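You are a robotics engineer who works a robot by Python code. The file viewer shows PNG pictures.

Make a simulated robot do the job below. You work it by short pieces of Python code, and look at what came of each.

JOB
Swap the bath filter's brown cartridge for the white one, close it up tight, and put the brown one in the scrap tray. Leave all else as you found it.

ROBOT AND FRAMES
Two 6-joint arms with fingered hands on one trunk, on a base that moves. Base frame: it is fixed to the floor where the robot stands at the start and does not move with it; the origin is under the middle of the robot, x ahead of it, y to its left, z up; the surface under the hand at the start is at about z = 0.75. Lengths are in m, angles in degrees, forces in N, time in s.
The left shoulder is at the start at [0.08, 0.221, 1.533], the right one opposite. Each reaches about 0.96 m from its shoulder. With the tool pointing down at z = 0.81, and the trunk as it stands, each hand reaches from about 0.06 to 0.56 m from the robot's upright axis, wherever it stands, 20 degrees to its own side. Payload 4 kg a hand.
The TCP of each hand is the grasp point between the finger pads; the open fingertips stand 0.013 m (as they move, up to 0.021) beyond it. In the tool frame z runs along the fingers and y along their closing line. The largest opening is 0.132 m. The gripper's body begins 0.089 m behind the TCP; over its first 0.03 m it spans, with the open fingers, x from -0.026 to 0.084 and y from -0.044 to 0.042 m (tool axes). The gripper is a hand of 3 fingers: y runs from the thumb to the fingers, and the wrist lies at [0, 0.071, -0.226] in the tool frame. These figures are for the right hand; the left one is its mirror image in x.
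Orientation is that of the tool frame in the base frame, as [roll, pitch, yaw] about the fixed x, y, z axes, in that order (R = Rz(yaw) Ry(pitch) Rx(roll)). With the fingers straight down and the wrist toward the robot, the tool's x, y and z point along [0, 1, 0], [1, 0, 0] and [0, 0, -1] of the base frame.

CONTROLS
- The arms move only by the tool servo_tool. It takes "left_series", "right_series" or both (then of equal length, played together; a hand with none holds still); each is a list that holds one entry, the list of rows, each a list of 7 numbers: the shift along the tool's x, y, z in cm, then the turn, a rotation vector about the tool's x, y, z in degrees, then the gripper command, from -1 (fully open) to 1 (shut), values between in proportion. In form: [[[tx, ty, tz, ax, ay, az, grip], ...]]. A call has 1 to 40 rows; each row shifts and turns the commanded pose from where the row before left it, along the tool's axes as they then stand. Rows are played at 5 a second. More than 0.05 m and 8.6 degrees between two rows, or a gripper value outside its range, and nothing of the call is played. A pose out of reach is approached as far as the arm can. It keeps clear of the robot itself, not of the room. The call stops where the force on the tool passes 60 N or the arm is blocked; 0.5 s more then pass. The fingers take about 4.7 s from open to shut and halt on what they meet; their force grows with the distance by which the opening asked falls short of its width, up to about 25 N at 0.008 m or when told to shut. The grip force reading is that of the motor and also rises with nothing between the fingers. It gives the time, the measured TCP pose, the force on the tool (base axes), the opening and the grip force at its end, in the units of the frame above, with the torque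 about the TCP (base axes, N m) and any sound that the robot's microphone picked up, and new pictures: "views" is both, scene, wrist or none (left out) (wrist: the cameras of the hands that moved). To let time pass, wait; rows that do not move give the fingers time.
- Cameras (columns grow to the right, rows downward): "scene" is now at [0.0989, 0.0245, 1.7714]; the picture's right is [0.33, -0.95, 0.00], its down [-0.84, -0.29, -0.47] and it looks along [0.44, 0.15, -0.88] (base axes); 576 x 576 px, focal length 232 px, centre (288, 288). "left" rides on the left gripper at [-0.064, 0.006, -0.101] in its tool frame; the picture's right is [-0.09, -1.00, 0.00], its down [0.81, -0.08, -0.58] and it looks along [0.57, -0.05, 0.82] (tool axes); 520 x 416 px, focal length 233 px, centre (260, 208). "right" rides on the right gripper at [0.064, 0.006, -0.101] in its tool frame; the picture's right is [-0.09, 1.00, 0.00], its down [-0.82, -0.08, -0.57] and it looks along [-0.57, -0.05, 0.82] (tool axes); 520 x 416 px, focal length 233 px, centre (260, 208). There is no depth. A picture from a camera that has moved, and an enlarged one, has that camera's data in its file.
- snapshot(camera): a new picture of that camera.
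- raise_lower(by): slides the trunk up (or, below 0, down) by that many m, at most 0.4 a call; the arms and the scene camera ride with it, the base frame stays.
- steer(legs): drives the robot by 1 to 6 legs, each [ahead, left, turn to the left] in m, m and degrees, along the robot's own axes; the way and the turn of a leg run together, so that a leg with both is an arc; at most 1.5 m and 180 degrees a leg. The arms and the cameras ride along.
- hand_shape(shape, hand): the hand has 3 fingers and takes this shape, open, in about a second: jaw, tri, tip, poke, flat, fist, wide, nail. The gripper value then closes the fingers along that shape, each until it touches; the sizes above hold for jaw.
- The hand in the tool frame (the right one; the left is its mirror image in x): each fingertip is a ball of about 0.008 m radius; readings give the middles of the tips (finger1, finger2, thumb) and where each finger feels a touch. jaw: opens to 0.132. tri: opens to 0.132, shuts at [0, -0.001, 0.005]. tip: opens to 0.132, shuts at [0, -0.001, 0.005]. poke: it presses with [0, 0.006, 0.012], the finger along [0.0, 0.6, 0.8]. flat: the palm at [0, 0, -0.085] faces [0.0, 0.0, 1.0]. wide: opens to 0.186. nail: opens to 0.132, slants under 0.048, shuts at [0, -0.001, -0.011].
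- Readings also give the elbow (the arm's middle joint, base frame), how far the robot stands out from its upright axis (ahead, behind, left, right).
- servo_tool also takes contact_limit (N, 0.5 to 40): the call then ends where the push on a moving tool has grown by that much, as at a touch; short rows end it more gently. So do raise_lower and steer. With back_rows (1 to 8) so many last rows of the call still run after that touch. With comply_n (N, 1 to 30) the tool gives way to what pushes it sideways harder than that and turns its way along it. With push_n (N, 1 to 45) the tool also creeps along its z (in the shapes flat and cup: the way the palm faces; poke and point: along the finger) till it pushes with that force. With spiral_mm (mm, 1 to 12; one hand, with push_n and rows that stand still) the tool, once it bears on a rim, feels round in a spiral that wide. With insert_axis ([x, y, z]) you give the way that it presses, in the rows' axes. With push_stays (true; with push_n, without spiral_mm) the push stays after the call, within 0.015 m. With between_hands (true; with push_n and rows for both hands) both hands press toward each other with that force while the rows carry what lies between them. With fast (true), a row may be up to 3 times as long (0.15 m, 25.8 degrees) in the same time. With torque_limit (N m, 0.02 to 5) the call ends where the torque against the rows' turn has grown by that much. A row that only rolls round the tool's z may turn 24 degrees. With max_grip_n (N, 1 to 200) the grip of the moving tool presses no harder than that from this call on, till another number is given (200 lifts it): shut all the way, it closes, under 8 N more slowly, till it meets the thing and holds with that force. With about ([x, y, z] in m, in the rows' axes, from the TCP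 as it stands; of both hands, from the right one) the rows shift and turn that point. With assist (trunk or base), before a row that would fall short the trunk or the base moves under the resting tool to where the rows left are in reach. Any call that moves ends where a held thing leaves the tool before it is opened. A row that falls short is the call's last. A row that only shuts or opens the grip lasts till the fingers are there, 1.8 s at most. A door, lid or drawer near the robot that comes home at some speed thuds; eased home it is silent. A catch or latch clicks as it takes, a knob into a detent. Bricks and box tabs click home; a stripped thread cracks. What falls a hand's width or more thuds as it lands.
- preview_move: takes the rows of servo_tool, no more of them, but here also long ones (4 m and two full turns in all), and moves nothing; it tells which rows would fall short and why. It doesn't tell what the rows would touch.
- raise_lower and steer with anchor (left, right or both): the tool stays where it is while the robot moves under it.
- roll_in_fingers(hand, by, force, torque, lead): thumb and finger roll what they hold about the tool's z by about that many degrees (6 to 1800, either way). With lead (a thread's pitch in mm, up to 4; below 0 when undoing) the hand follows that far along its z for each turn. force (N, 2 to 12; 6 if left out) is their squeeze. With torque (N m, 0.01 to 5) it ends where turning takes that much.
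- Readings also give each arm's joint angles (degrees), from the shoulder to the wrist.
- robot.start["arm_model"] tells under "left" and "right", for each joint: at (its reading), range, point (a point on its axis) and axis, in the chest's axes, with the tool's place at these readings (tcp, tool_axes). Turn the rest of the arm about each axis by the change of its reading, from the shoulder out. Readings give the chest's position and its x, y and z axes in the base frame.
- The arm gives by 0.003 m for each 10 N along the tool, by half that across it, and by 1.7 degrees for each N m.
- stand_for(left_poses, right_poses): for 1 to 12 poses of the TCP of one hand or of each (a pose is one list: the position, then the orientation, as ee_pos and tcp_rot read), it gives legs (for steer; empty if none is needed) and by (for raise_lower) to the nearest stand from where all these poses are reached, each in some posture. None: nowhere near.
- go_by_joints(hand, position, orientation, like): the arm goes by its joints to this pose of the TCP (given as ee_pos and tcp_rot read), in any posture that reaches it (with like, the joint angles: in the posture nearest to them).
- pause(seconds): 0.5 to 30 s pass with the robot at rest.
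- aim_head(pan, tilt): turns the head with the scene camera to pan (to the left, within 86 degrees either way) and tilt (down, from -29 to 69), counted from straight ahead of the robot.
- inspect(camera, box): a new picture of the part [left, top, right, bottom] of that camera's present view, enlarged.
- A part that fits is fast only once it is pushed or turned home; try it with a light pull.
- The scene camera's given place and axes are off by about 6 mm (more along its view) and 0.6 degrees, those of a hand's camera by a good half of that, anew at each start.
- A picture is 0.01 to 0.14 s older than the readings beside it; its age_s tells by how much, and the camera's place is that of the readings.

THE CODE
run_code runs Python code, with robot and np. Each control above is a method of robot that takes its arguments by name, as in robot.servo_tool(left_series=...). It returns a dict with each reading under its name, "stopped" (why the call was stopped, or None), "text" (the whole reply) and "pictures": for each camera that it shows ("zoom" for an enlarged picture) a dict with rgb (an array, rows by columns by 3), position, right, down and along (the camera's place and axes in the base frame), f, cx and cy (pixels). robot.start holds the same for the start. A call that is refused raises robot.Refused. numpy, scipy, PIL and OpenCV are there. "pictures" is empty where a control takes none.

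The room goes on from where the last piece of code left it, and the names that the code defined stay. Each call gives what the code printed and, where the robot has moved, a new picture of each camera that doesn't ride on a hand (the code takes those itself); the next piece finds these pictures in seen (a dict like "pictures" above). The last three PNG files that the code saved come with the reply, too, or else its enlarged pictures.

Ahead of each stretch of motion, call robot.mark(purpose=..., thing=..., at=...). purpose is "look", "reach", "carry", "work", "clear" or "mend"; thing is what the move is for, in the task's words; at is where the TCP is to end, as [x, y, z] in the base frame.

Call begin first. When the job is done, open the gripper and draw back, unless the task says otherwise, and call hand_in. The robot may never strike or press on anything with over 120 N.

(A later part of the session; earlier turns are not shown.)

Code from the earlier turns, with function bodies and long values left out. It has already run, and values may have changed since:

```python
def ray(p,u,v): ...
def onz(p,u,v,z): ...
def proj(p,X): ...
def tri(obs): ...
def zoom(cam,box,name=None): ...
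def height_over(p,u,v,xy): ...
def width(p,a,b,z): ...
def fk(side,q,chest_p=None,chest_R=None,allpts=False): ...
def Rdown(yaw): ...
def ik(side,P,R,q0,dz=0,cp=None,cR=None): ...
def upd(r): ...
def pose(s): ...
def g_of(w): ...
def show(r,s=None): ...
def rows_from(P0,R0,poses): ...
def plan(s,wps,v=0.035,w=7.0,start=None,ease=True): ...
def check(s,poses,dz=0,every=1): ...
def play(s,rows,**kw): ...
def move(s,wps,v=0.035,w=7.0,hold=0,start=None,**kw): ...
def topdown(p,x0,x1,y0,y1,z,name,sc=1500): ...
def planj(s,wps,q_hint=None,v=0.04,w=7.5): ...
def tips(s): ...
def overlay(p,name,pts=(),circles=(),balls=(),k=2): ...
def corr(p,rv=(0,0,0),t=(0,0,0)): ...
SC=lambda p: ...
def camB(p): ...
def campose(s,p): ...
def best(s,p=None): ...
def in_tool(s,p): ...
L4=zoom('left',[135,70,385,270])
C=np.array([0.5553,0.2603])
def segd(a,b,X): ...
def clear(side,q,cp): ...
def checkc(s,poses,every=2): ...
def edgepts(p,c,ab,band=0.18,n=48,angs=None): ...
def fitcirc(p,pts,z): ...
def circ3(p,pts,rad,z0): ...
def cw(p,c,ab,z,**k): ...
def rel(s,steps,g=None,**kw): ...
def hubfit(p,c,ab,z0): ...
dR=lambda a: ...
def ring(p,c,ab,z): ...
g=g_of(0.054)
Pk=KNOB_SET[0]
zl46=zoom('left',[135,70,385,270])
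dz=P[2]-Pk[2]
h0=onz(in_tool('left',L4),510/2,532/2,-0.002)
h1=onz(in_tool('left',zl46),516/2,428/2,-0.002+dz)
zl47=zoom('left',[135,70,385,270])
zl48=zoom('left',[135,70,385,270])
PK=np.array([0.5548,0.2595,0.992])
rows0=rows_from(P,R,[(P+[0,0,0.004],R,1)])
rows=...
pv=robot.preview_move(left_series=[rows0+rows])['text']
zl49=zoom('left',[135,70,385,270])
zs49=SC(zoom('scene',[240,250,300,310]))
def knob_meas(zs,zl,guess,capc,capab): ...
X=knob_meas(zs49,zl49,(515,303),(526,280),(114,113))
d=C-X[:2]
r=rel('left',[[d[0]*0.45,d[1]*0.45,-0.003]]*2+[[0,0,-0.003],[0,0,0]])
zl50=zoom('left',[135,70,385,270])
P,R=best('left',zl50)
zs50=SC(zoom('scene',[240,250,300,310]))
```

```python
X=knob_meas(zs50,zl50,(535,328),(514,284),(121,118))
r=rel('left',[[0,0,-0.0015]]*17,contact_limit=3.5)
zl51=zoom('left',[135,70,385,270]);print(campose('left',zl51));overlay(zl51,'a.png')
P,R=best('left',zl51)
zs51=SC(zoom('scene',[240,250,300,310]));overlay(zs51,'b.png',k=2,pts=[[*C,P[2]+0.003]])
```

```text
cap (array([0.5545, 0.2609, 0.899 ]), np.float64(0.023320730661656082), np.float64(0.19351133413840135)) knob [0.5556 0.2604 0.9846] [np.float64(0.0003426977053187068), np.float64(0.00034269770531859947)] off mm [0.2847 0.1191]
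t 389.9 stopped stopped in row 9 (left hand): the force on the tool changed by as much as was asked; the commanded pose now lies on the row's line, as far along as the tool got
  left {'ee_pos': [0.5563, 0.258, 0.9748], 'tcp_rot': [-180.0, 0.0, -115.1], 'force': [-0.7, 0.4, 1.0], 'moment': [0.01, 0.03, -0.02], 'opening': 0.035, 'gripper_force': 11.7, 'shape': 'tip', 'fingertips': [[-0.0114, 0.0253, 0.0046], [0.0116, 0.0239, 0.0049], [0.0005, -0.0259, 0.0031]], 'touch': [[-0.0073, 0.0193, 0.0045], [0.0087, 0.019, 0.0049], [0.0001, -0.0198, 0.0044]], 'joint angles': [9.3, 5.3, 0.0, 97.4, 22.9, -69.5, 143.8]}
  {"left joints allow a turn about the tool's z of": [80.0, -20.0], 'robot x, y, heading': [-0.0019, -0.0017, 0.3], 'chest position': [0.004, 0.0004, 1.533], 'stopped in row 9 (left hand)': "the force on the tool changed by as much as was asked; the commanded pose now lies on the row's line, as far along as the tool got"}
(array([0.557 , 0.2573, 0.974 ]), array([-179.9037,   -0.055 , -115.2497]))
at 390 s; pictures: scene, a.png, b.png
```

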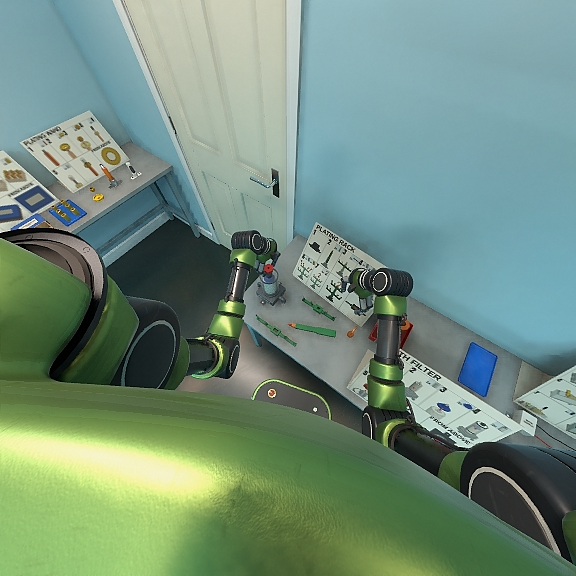

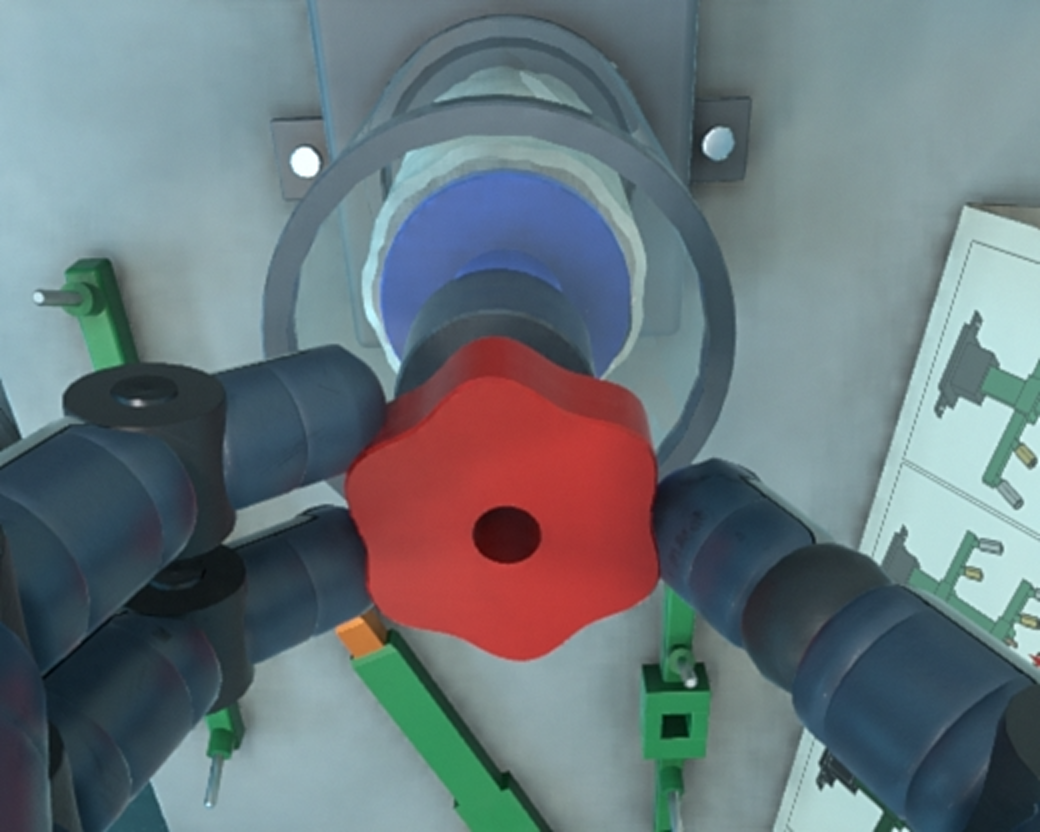

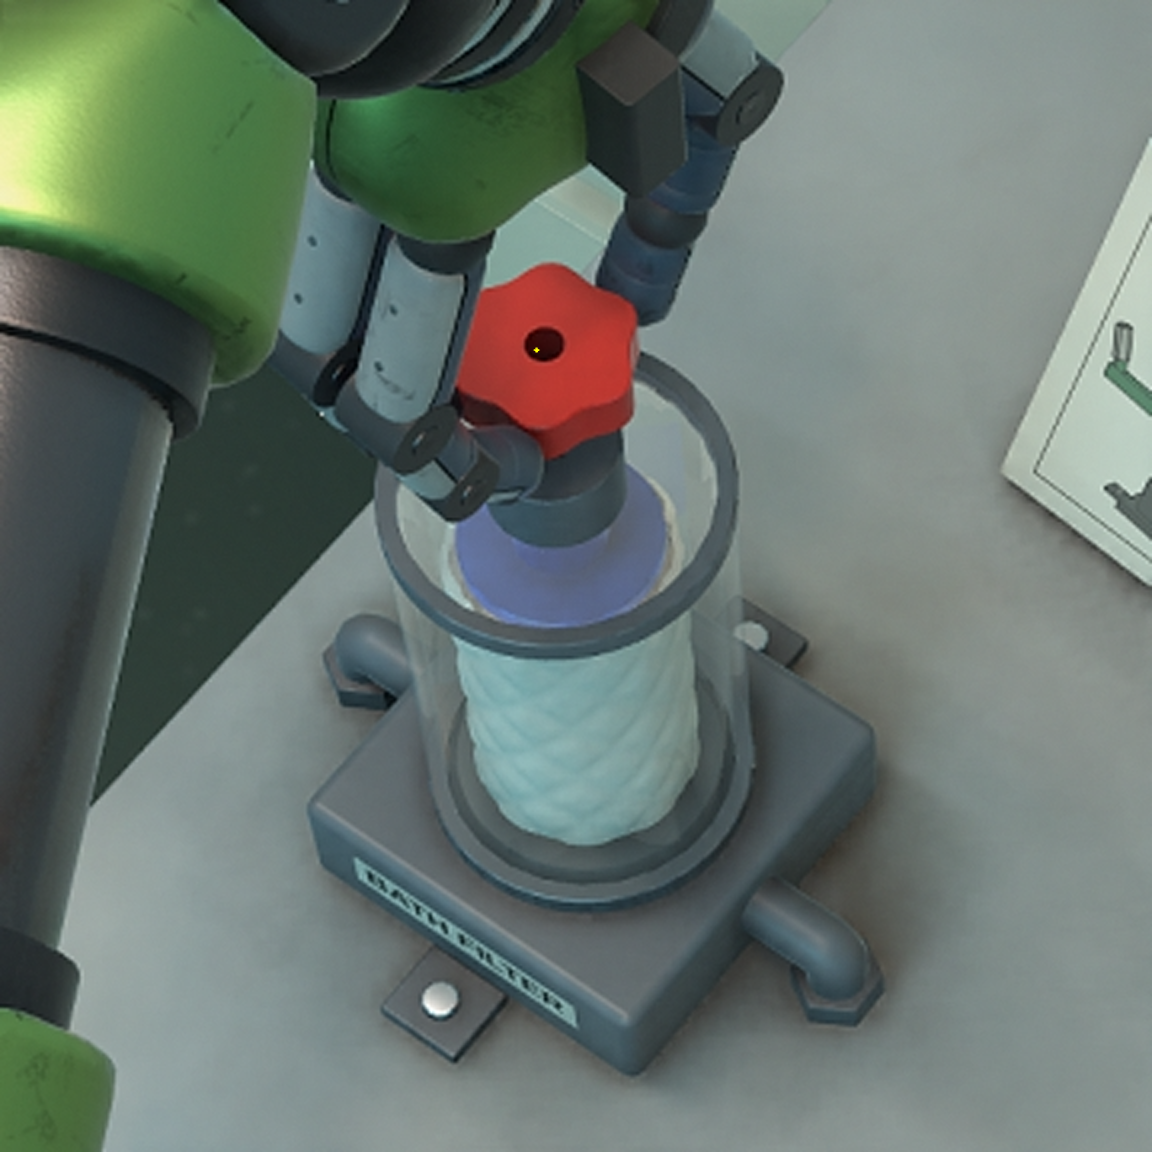

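```python
X=knob_meas(zs51,zl51,(544.5,344),(506,292),(125,122))
d=C-X[:2]
robot.mark(purpose='work',thing="bath filter's red knob",at=[PK[0],PK[1],0.963])
r=rel('left',[[d[0]/4,d[1]/4,0]]*4+[[0,0,0]]*8,push_n=2.5)
zl52=zoom('left',[135,70,385,270]);print(campose('left',zl52));overlay(zl52,'a.png')
P,R=best('left',zl52)
zs52=SC(zoom('scene',[240,250,300,310]));overlay(zs52,'b.png',k=2,pts=[[*C,P[2]+0.003]])
```

```text
cap (array([0.555, 0.26 , 0.899]), np.float64(0.0236780754919765), np.float64(0.46438926871974345)) knob [0.5568 0.2594 0.9776] [np.float64(0.00022465684773428975), np.float64(0.00022465684773448368)] off mm [ 1.4986 -0.8951]
t 392.6 stopped None
  left {'ee_pos': [0.5538, 0.2577, 0.9654], 'tcp_rot': [-180.0, 0.0, -115.1], 'force': [0.1, -0.4, -0.2], 'mean force': [-0.01, 0.06, -0.47], 'moment': [0.02, -0.02, -0.01], 'opening': 0.035, 'gripper_force': 12.1, 'shape': 'tip', 'fingertips': [[-0.0114, 0.0253, 0.0046], [0.0116, 0.0239, 0.0049], [-0.0001, -0.0253, 0.0037]], 'touch': [[-0.008, 0.0197, 0.0051], [0.0088, 0.0184, 0.0052], [-0.0001, -0.0201, 0.004]], 'joint angles': [9.4, 4.9, 0.0, 96.2, 23.2, -68.1, 143.0]}
  {"left joints allow a turn about the tool's z of": [80.0, -20.0], 'robot x, y, heading': [-0.0019, -0.0017, 0.3], 'chest position': [0.0038, 0.0003, 1.533]}
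(array([0.5555, 0.258 , 0.9645]), array([ 179.9713,    0.0072, -115.2681]))
at 393 s; pictures: scene, a.png, b.png
```

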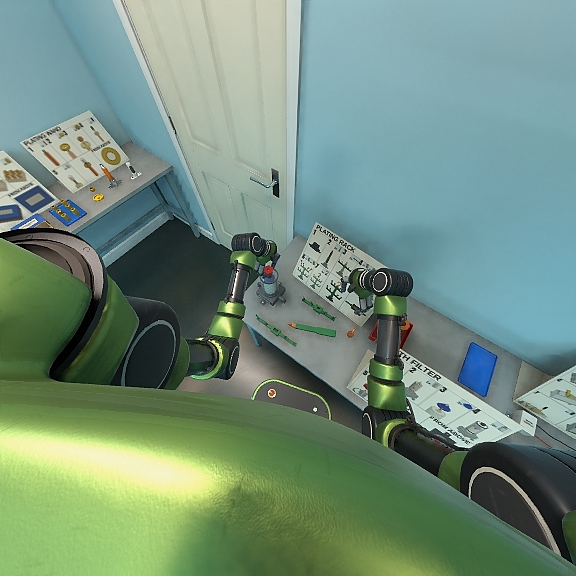

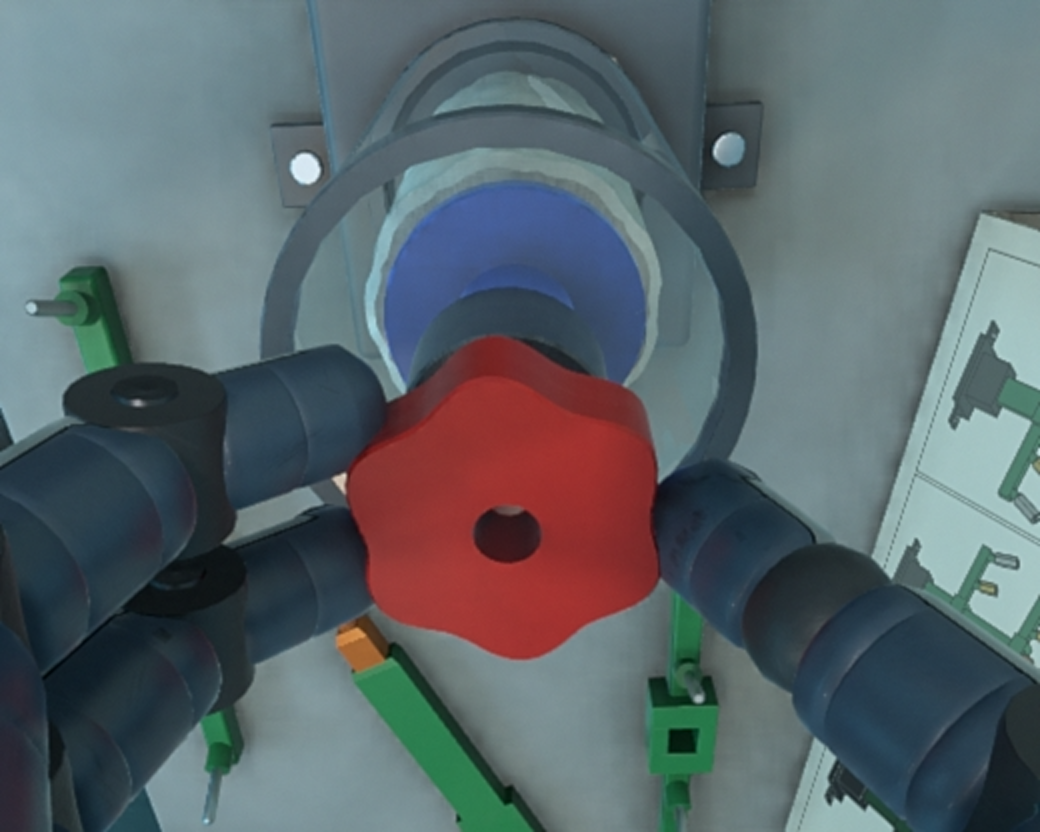

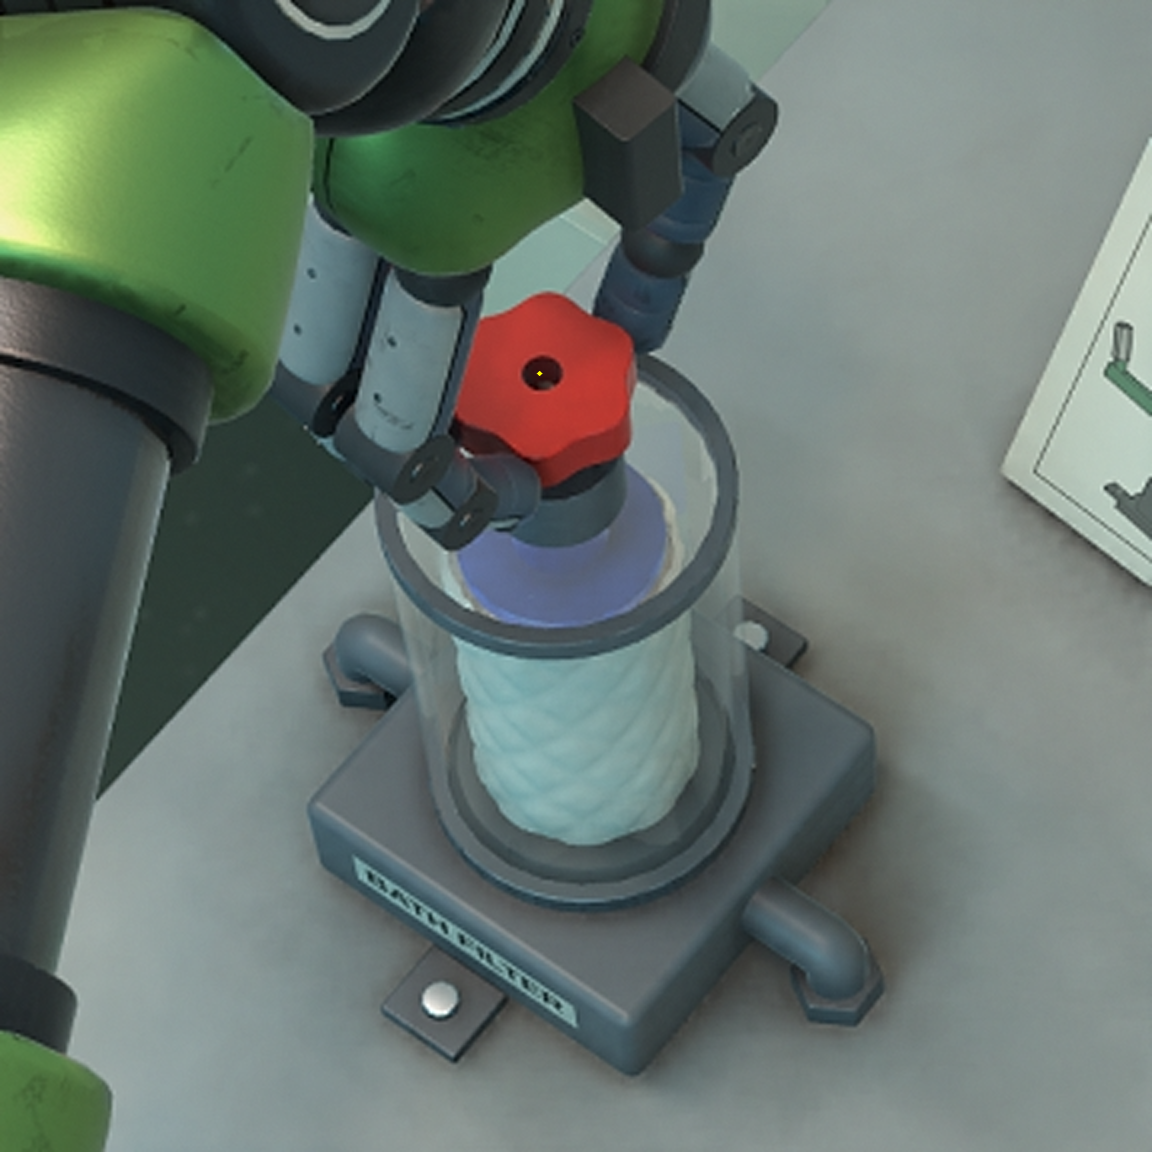

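```python
r=play('left',[[0,0,0,0,0,0,1]]*6+[[0,0,0,0,0,4,1]]+[[0,0,0,0,0,8,1]]*7+[[0,0,0,0,0,4,1]],push_n=4,torque_limit=0.4);show(r,'left')
zl53=zoom('left',[135,70,385,270]);print(campose('left',zl53));overlay(zl53,'a.png')
P,R=best('left',zl53)
zs53=SC(zoom('scene',[240,250,300,310]));overlay(zs53,'b.png',k=2,pts=[[*C,P[2]+0.003]])
```

```text
t 396.1 stopped None
  left {'ee_pos': [0.5539, 0.258, 0.9603], 'tcp_rot': [179.9, 0.3, -178.8], 'force': [-1.9, 1.0, 2.3], 'moment': [0.02, 0.04, 0.04], 'opening': 0.035, 'gripper_force': 12.0, 'shape': 'tip', 'fingertips': [[-0.0114, 0.0253, 0.0046], [0.0116, 0.0239, 0.0049], [-0.0001, -0.0253, 0.0037]], 'touch': [[-0.0075, 0.0194, 0.0051], [0.0086, 0.0191, 0.0056], [0.0, -0.0184, 0.0041]], 'joint angles': [12.9, 15.4, 0.0, 81.9, 40.2, -102.8, 85.5]}
  {"left joints allow a turn about the tool's z of": [20.0, -80.0], 'robot x, y, heading': [-0.0019, -0.0017, 0.3], 'chest position': [0.0032, 0.0011, 1.5346]}
(array([0.5549, 0.2574, 0.9601]), array([ 179.9687,    0.3248, -178.8908]))
at 396 s; pictures: scene, a.png, b.png
```

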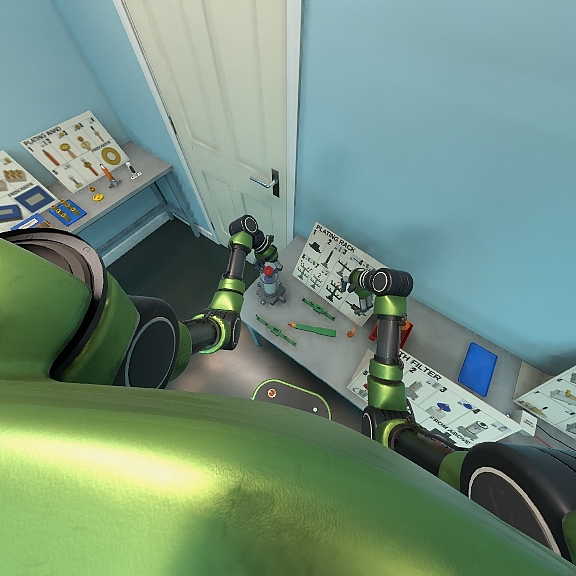

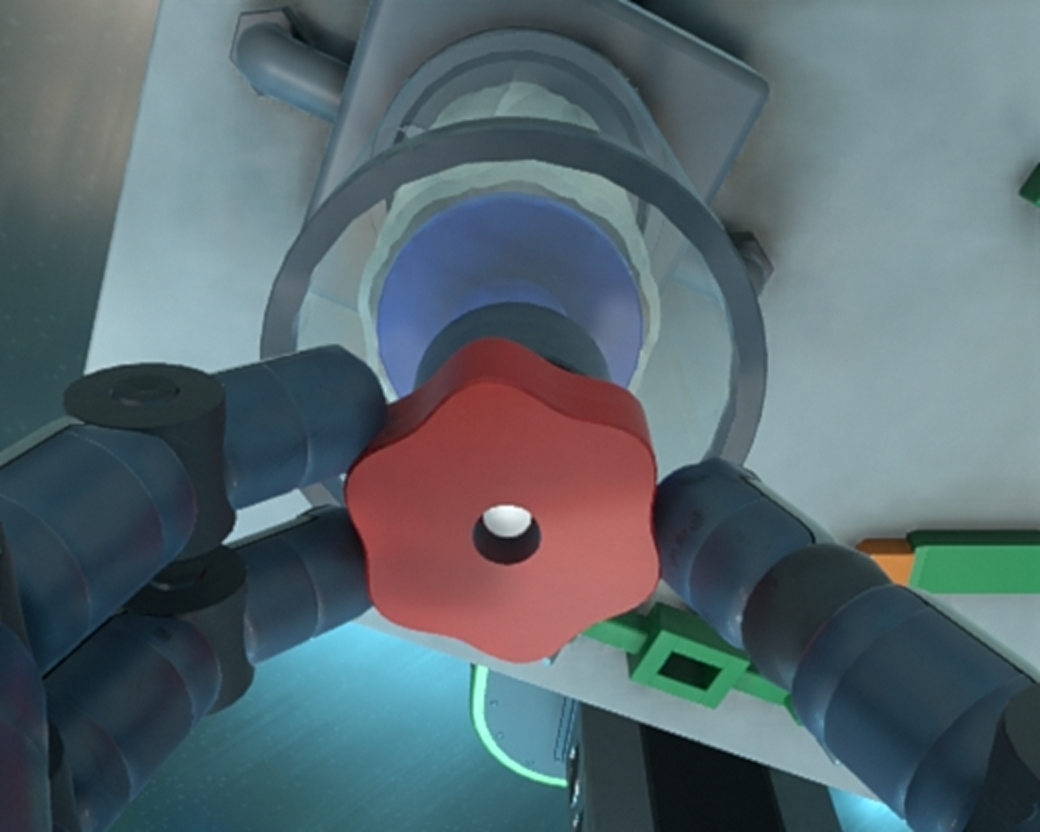

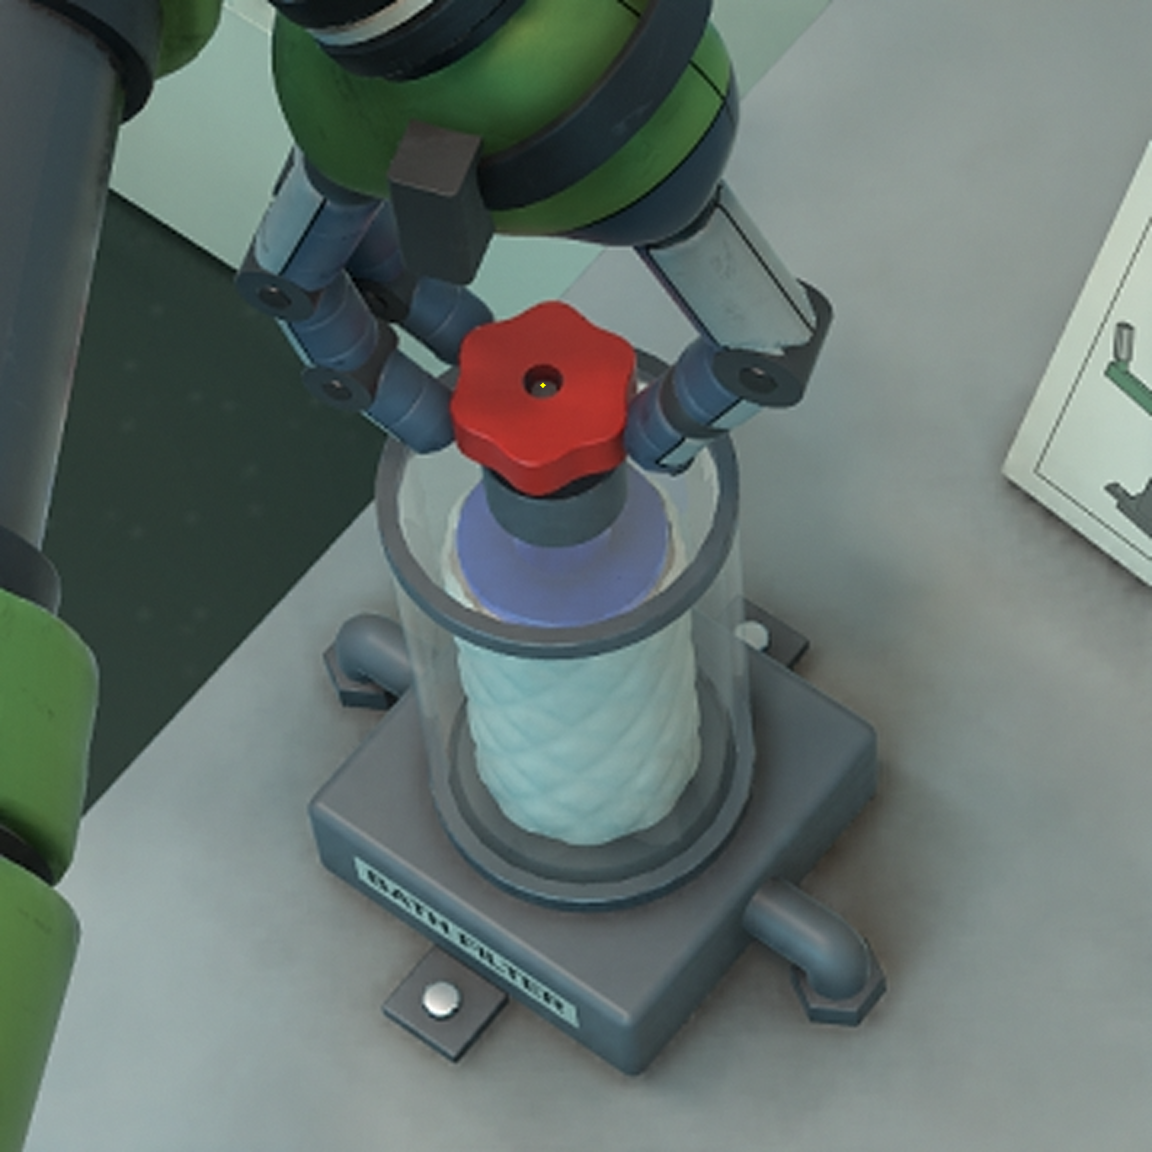

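```python
robot.mark(purpose='work',thing="bath filter's red knob",at=[PK[0],PK[1],0.957])
r=upd(robot.roll_in_fingers(hand='left',by=1800,force=8,lead=1.25,torque=0.15));show(r,'left')
zl54=zoom('left',[135,70,385,270]);print(campose('left',zl54));overlay(zl54,'a.png')
zs54=SC(zoom('scene',[235,240,305,310]));overlay(zs54,'b.png',k=2)
```

```text
t 454.5 stopped None
  left {'ee_pos': [0.5547, 0.2607, 0.9573], 'tcp_rot': [178.9, 0.4, -178.3], 'force': [0.1, -0.6, -0.5], 'mean force': [-0.07, -0.13, 0.05], 'moment': [-0.02, 0.02, 0.02], 'opening': 0.0465, 'gripper_force': 0.0, 'shape': 'tip', 'fingertips': [[-0.0129, 0.031, 0.0055], [0.0126, 0.0312, 0.0055], [0.0003, -0.0323, 0.0047]], 'joint angles': [12.6, 15.3, 0.0, 81.6, 39.1, -101.8, 85.4]}
  {'robot x, y, heading': [-0.0019, -0.0017, 0.3], 'chest position': [0.0037, 0.0007, 1.5346], 'fingers rolled': 540.0, 'strokes': 9}
(array([0.5552, 0.2583, 0.9563]), array([ 178.7702,    0.4113, -178.491 ]))
at 455 s; pictures: scene, a.png, b.png
```

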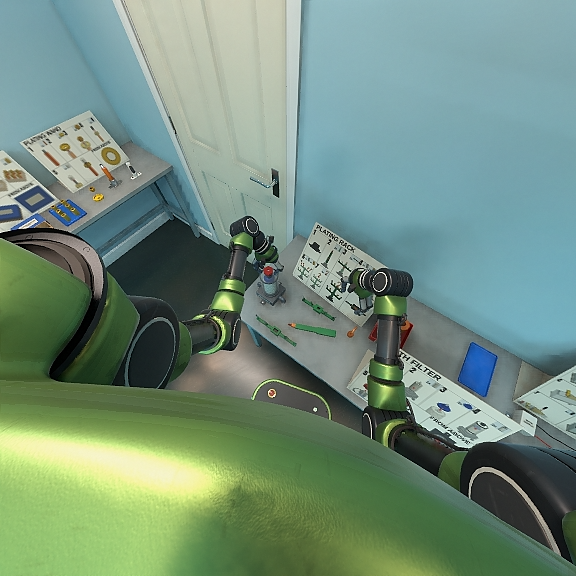

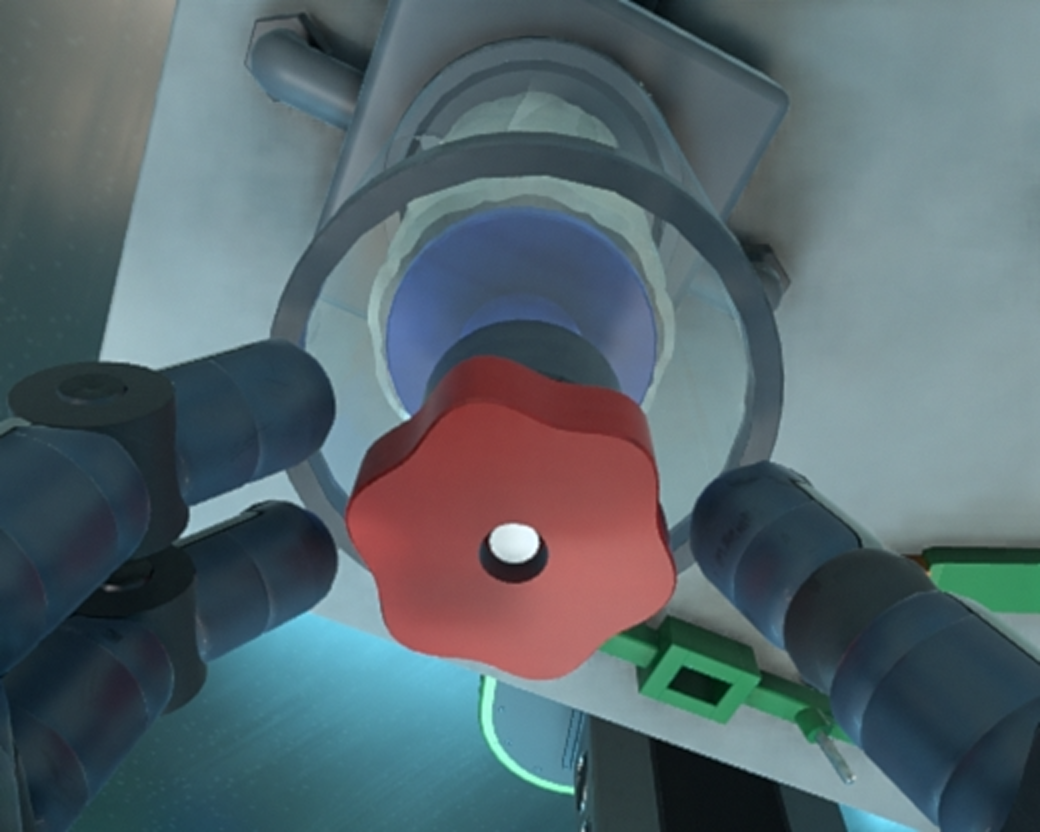

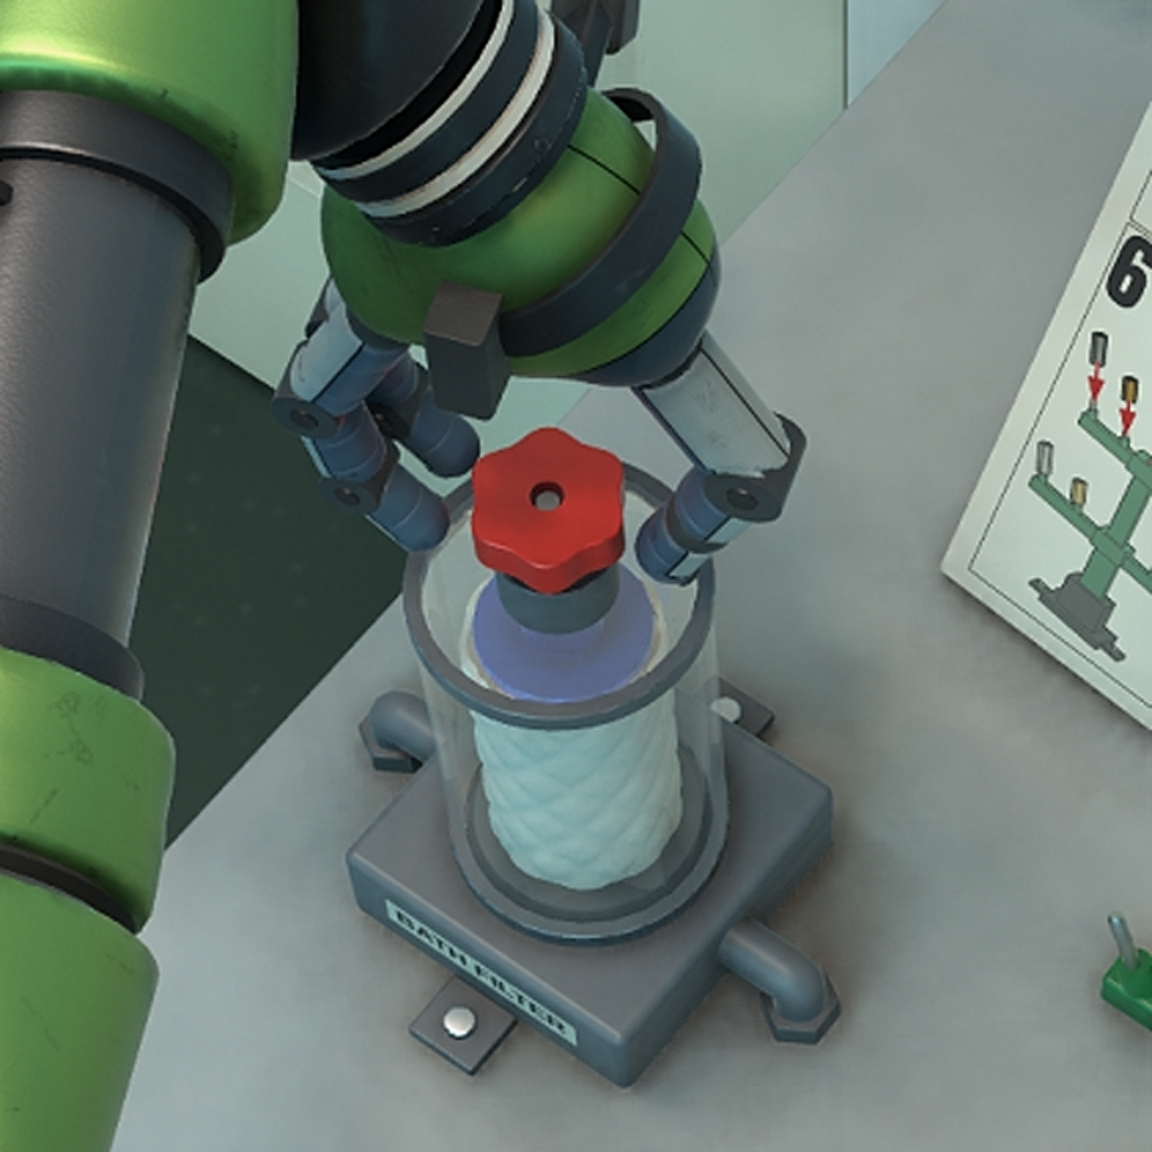

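```python
P,R=best('left',zl54)
r=play('left',rows_from(P,R,[(P+R@[0.0008,0,-0.002],Rdown(183),g_of(0.0465))]))
r=upd(robot.roll_in_fingers(hand='left',by=1800,force=8,lead=1.25,torque=0.15));show(r,'left')
zl55=zoom('left',[135,70,385,270]);print(campose('left',zl55));overlay(zl55,'a.png')
zs55=SC(zoom('scene',[235,240,305,310]));overlay(zs55,'b.png',k=2)
```

```text
t 515.2 stopped None
  left {'ee_pos': [0.554, 0.2589, 0.9557], 'tcp_rot': [179.4, 1.7, -177.2], 'force': [0.0, 0.3, -0.1], 'mean force': [0.19, -0.24, 0.18], 'moment': [0.02, 0.01, 0.02], 'opening': 0.0454, 'gripper_force': 0.2, 'shape': 'tip', 'fingertips': [[-0.0129, 0.031, 0.0055], [0.0126, 0.0312, 0.0055], [0.0003, -0.0323, 0.0047]], 'joint angles': [12.9, 14.4, 0.0, 82.5, 39.7, -100.4, 85.5]}
  {'robot x, y, heading': [-0.0019, -0.0017, 0.3], 'chest position': [0.0037, 0.0007, 1.5346], 'fingers rolled': 540.0, 'strokes': 9}
(array([0.5546, 0.2576, 0.9539]), array([ 179.3856,    1.5305, -177.3246]))
at 515 s; pictures: scene, a.png, b.png
```

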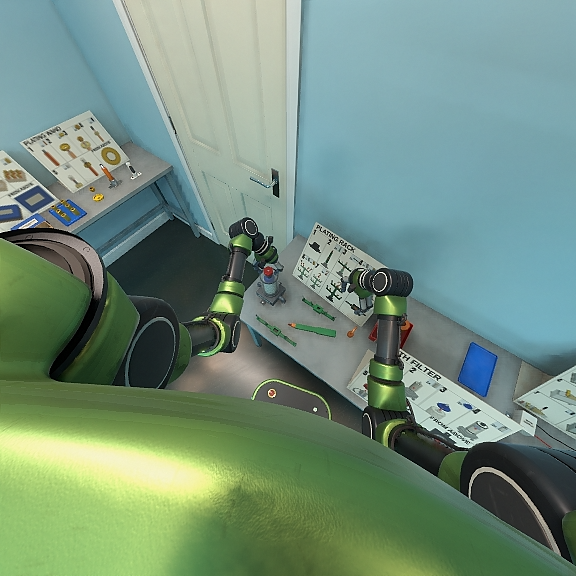

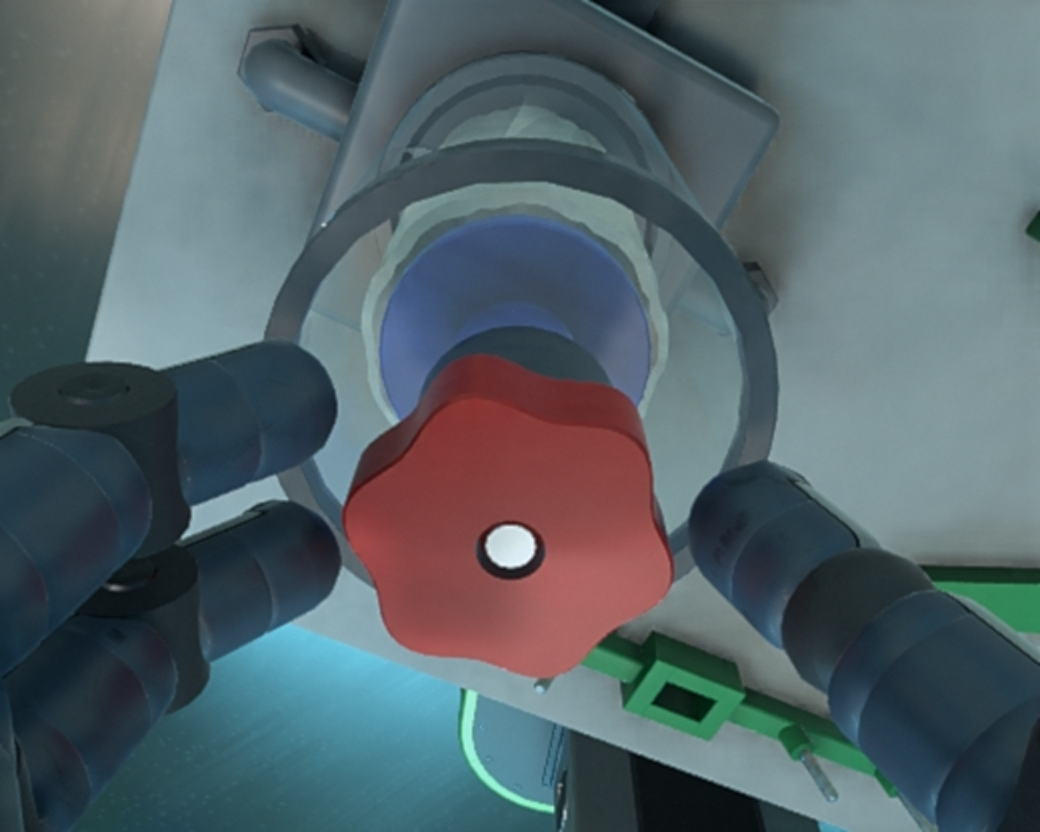

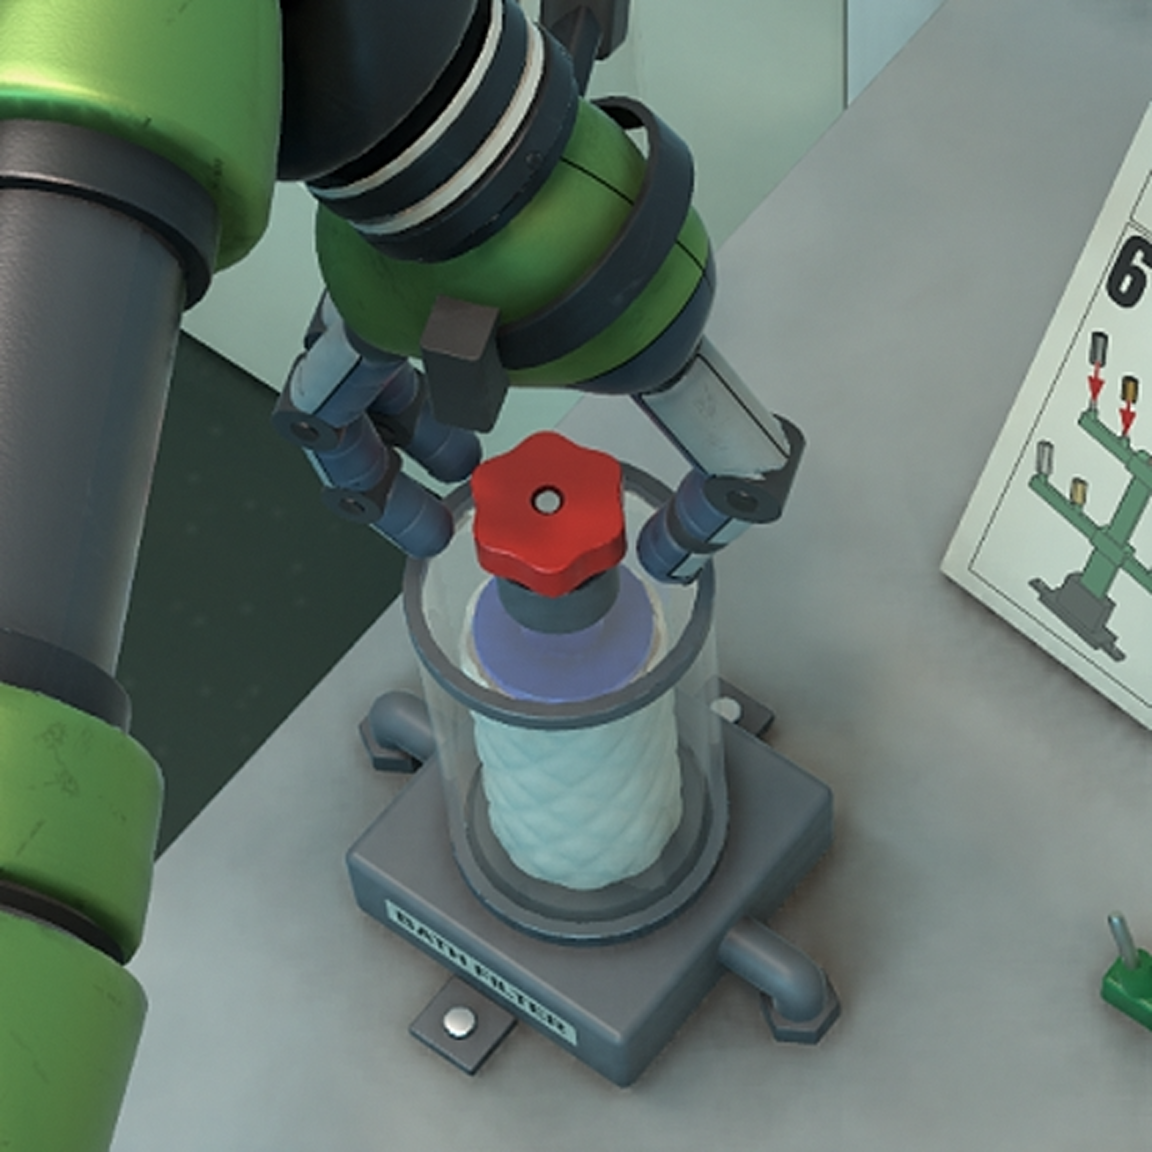

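```python
P,R=best('left',zl55)
r=play('left',rows_from(P,R,[(P+R@[0.0003,0,-0.0025],Rdown(184),g_of(0.0465))]))
r=upd(robot.roll_in_fingers(hand='left',by=720,force=8,lead=1.25,torque=0.15));show(r,'left');print(r['text'][-300:])
zl56=zoom('left',[135,70,385,270]);print(campose('left',zl56));overlay(zl56,'a.png')
zs56=SC(zoom('scene',[235,240,305,310]));overlay(zs56,'b.png',k=2)
```

```text
t 563.0 stopped the twist at the wrist rose to the torque asked for
  left {'ee_pos': [0.5523, 0.2598, 0.9561], 'tcp_rot': [179.3, 0.2, -177.5], 'force': [0.0, 0.3, 0.3], 'mean force': [0.74, -0.17, -0.06], 'moment': [-0.01, -0.01, -0.02], 'opening': 0.0461, 'gripper_force': 0.0, 'shape': 'tip', 'fingertips': [[-0.0124, 0.0296, 0.0049], [0.0126, 0.0312, 0.0055], [0.0003, -0.0323, 0.0047]], 'joint angles': [12.8, 15.1, 0.0, 81.5, 39.5, -101.4, 86.0]}
  {'robot x, y, heading': [-0.0019, -0.0017, 0.3], 'chest position': [0.0032, 0.0004, 1.5336], 'fingers rolled': 316.0, 'strokes': 7}
019, -0.0017, 0.3]
stands out: [0.642, 0.29, 0.386, 0.306]
chest position: [0.0032, 0.0004, 1.5336]
chest axes: [[1.0, 0.0, -0.0023], [0.0, 1.0, -0.0004], [0.0023, 0.0004, 1.0]]
head pan, tilt: [19.0, 62.0]
fingers rolled: 316.0
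strokes: 7
stopped: the twist at the wrist rose to the torque asked for
(array([0.5546, 0.2585, 0.9549]), array([ 179.3203,    0.1598, -177.5567]))
at 563 s; pictures: scene, a.png, b.png
```

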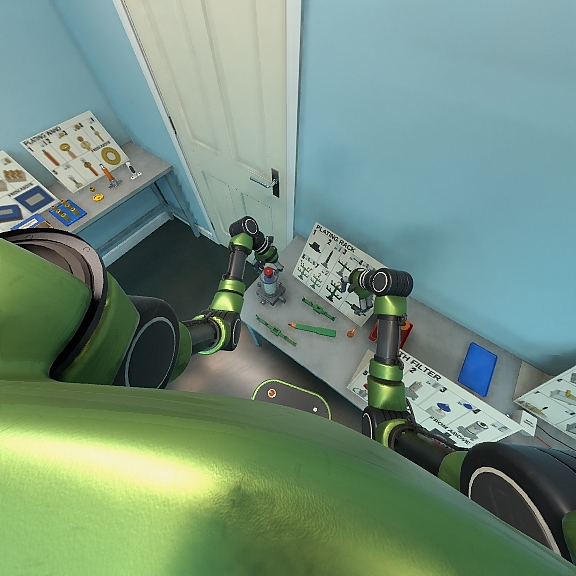

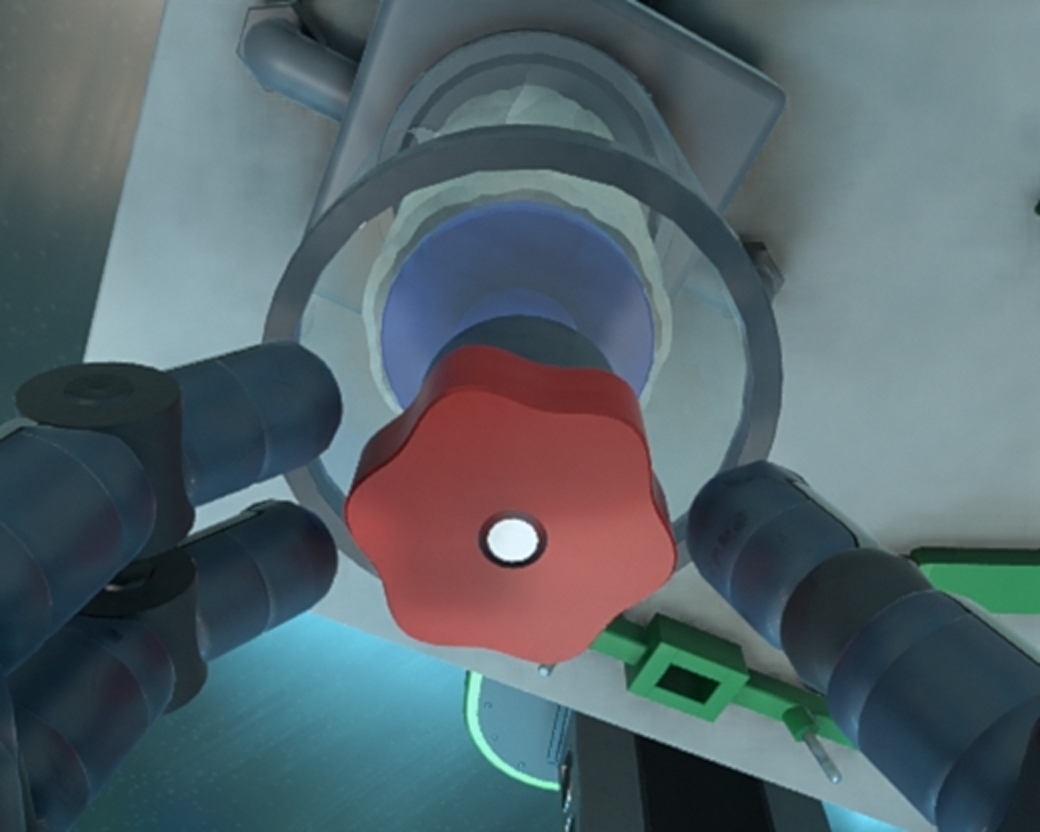

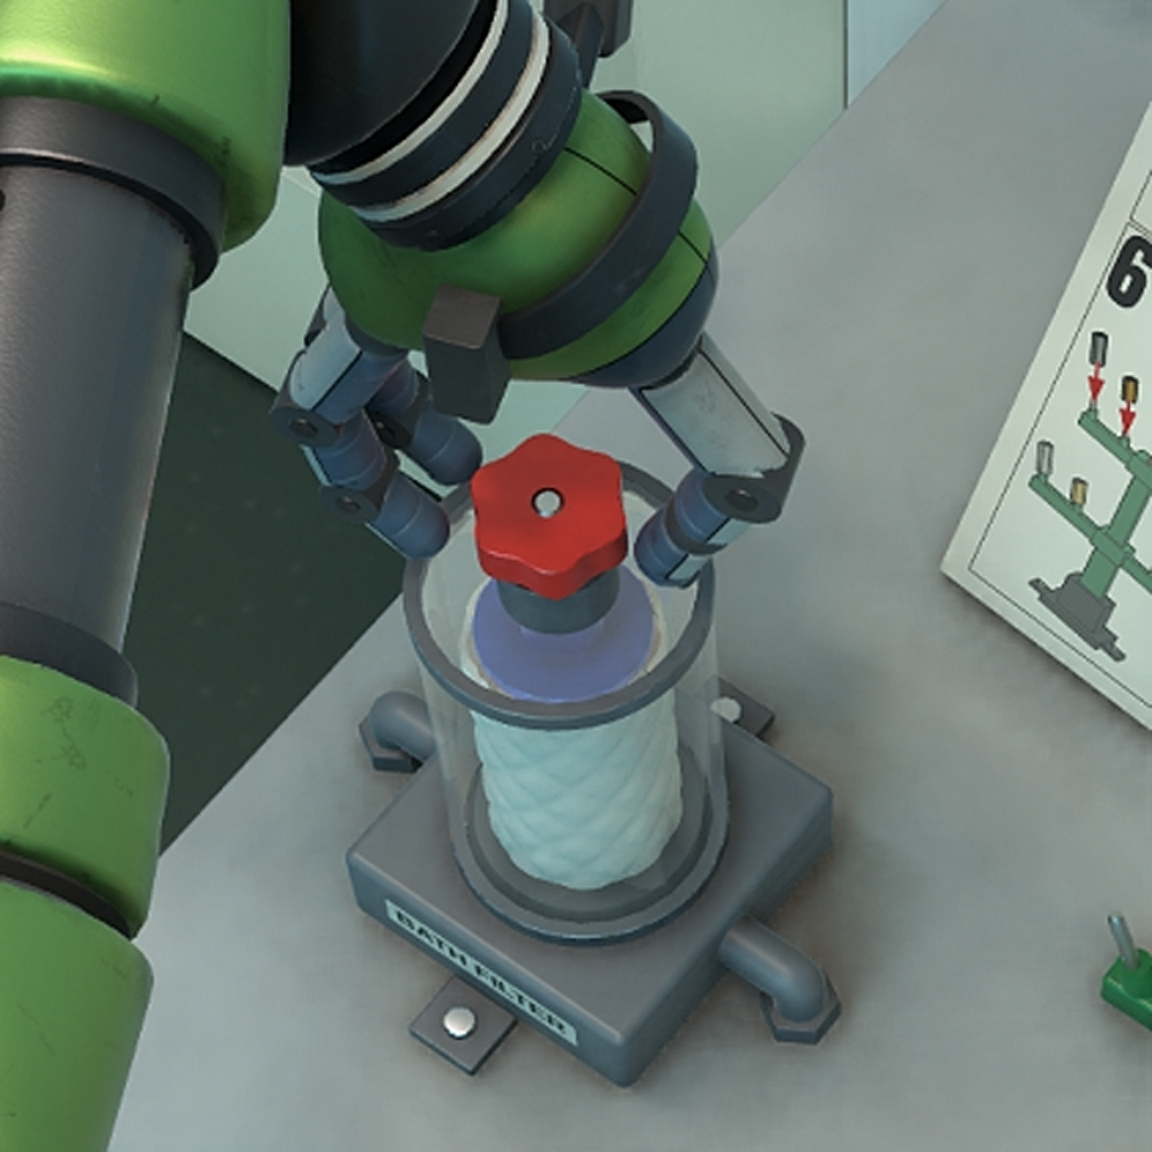

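```python
P,R=best('left',zl56)
Pn=P+R@[0,-0.0005,-0.0005];g=g_of(0.0465)
rows=rows_from(P,R,[(Pn,Rdown(190),g),(Pn,Rdown(198),g),(Pn,Rdown(205),g)])+[[0,0,0,0,0,0,g]]+[[0,0,0,0,0,0,1]]*4
r=play('left',rows,max_grip_n=24);show(r,'left')
zl57=zoom('left',[135,70,385,270]);overlay(zl57,'c.png')
r=play('left',[[0,0,0,0,0,1.5,1]]*24,torque_limit=0.3);show(r,'left');print(r['text'][-300:])
zl58=zoom('left',[135,70,385,270]);print(campose('left',zl58));overlay(zl58,'a.png')
zs58=SC(zoom('scene',[235,240,305,310]));overlay(zs58,'b.png',k=2)
```

```text
t 566.2 stopped None
  left {'ee_pos': [0.553, 0.2582, 0.9556], 'tcp_rot': [180.0, 0.1, -155.4], 'force': [-1.5, -1.0, 0.3], 'mean force': [-0.18, -0.2, 0.09], 'moment': [0.03, 0.03, -0.1], 'opening': 0.0353, 'gripper_force': 24.1, 'shape': 'tip', 'fingertips': [[-0.012, 0.0243, 0.0048], [0.0118, 0.0241, 0.0047], [-0.0005, -0.0261, 0.0025]], 'touch': [[-0.0098, 0.0199, 0.005], [0.0096, 0.0196, 0.0052], [-0.0006, -0.02, 0.0022]], 'joint angles': [12.9, 10.9, 0.0, 87.1, 38.9, -88.6, 104.0]}
  {"left joints allow a turn about the tool's z of": [40.0, -60.0], 'robot x, y, heading': [-0.0019, -0.0017, 0.3], 'chest position': [0.0031, 0.0002, 1.5336]}
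t 569.6 stopped stopped in row 8 (left hand): the torque grew by the amount asked; the commanded pose is now the measured one
  left {'ee_pos': [0.553, 0.2586, 0.9546], 'tcp_rot': [179.9, 0.0, -164.2], 'force': [-1.9, -1.8, -0.4], 'moment': [0.03, -0.02, 0.23], 'opening': 0.0354, 'gripper_force': 24.1, 'shape': 'tip', 'fingertips': [[-0.012, 0.0243, 0.0048], [0.012, 0.0231, 0.005], [-0.0005, -0.0261, 0.0025]], 'touch': [[-0.0097, 0.0194, 0.0053], [0.0095, 0.0177, 0.005], [-0.0002, -0.0201, 0.0023]], 'joint angles': [13.1, 12.7, 0.0, 84.7, 39.9, -94.0, 96.8]}
  {"left joints allow a turn about the tool's z of": [30.0, -70.0], 'robot x, y, heading': [-0.0019, -0.0017, 0.3], 'chest position': [0.0029, 0.0002, 1.5336], 'stopped in row 8 (left hand)': 'the torque grew by the amount asked; the commanded pose is now the measured one'}
ds out: [0.639, 0.29, 0.387, 0.306]
chest position: [0.0029, 0.0002, 1.5336]
chest axes: [[1.0, 0.0001, -0.0021], [-0.0001, 1.0, -0.0002], [0.0021, 0.0003, 1.0]]
head pan, tilt: [19.0, 62.0]
stopped in row 8 (left hand): the torque grew by the amount asked; the commanded pose is now the measured one
(array([0.5536, 0.2584, 0.9553]), array([ 179.8374,   -0.0238, -164.3016]))
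at 570 s; pictures: scene, c.png, a.png, b.png
```

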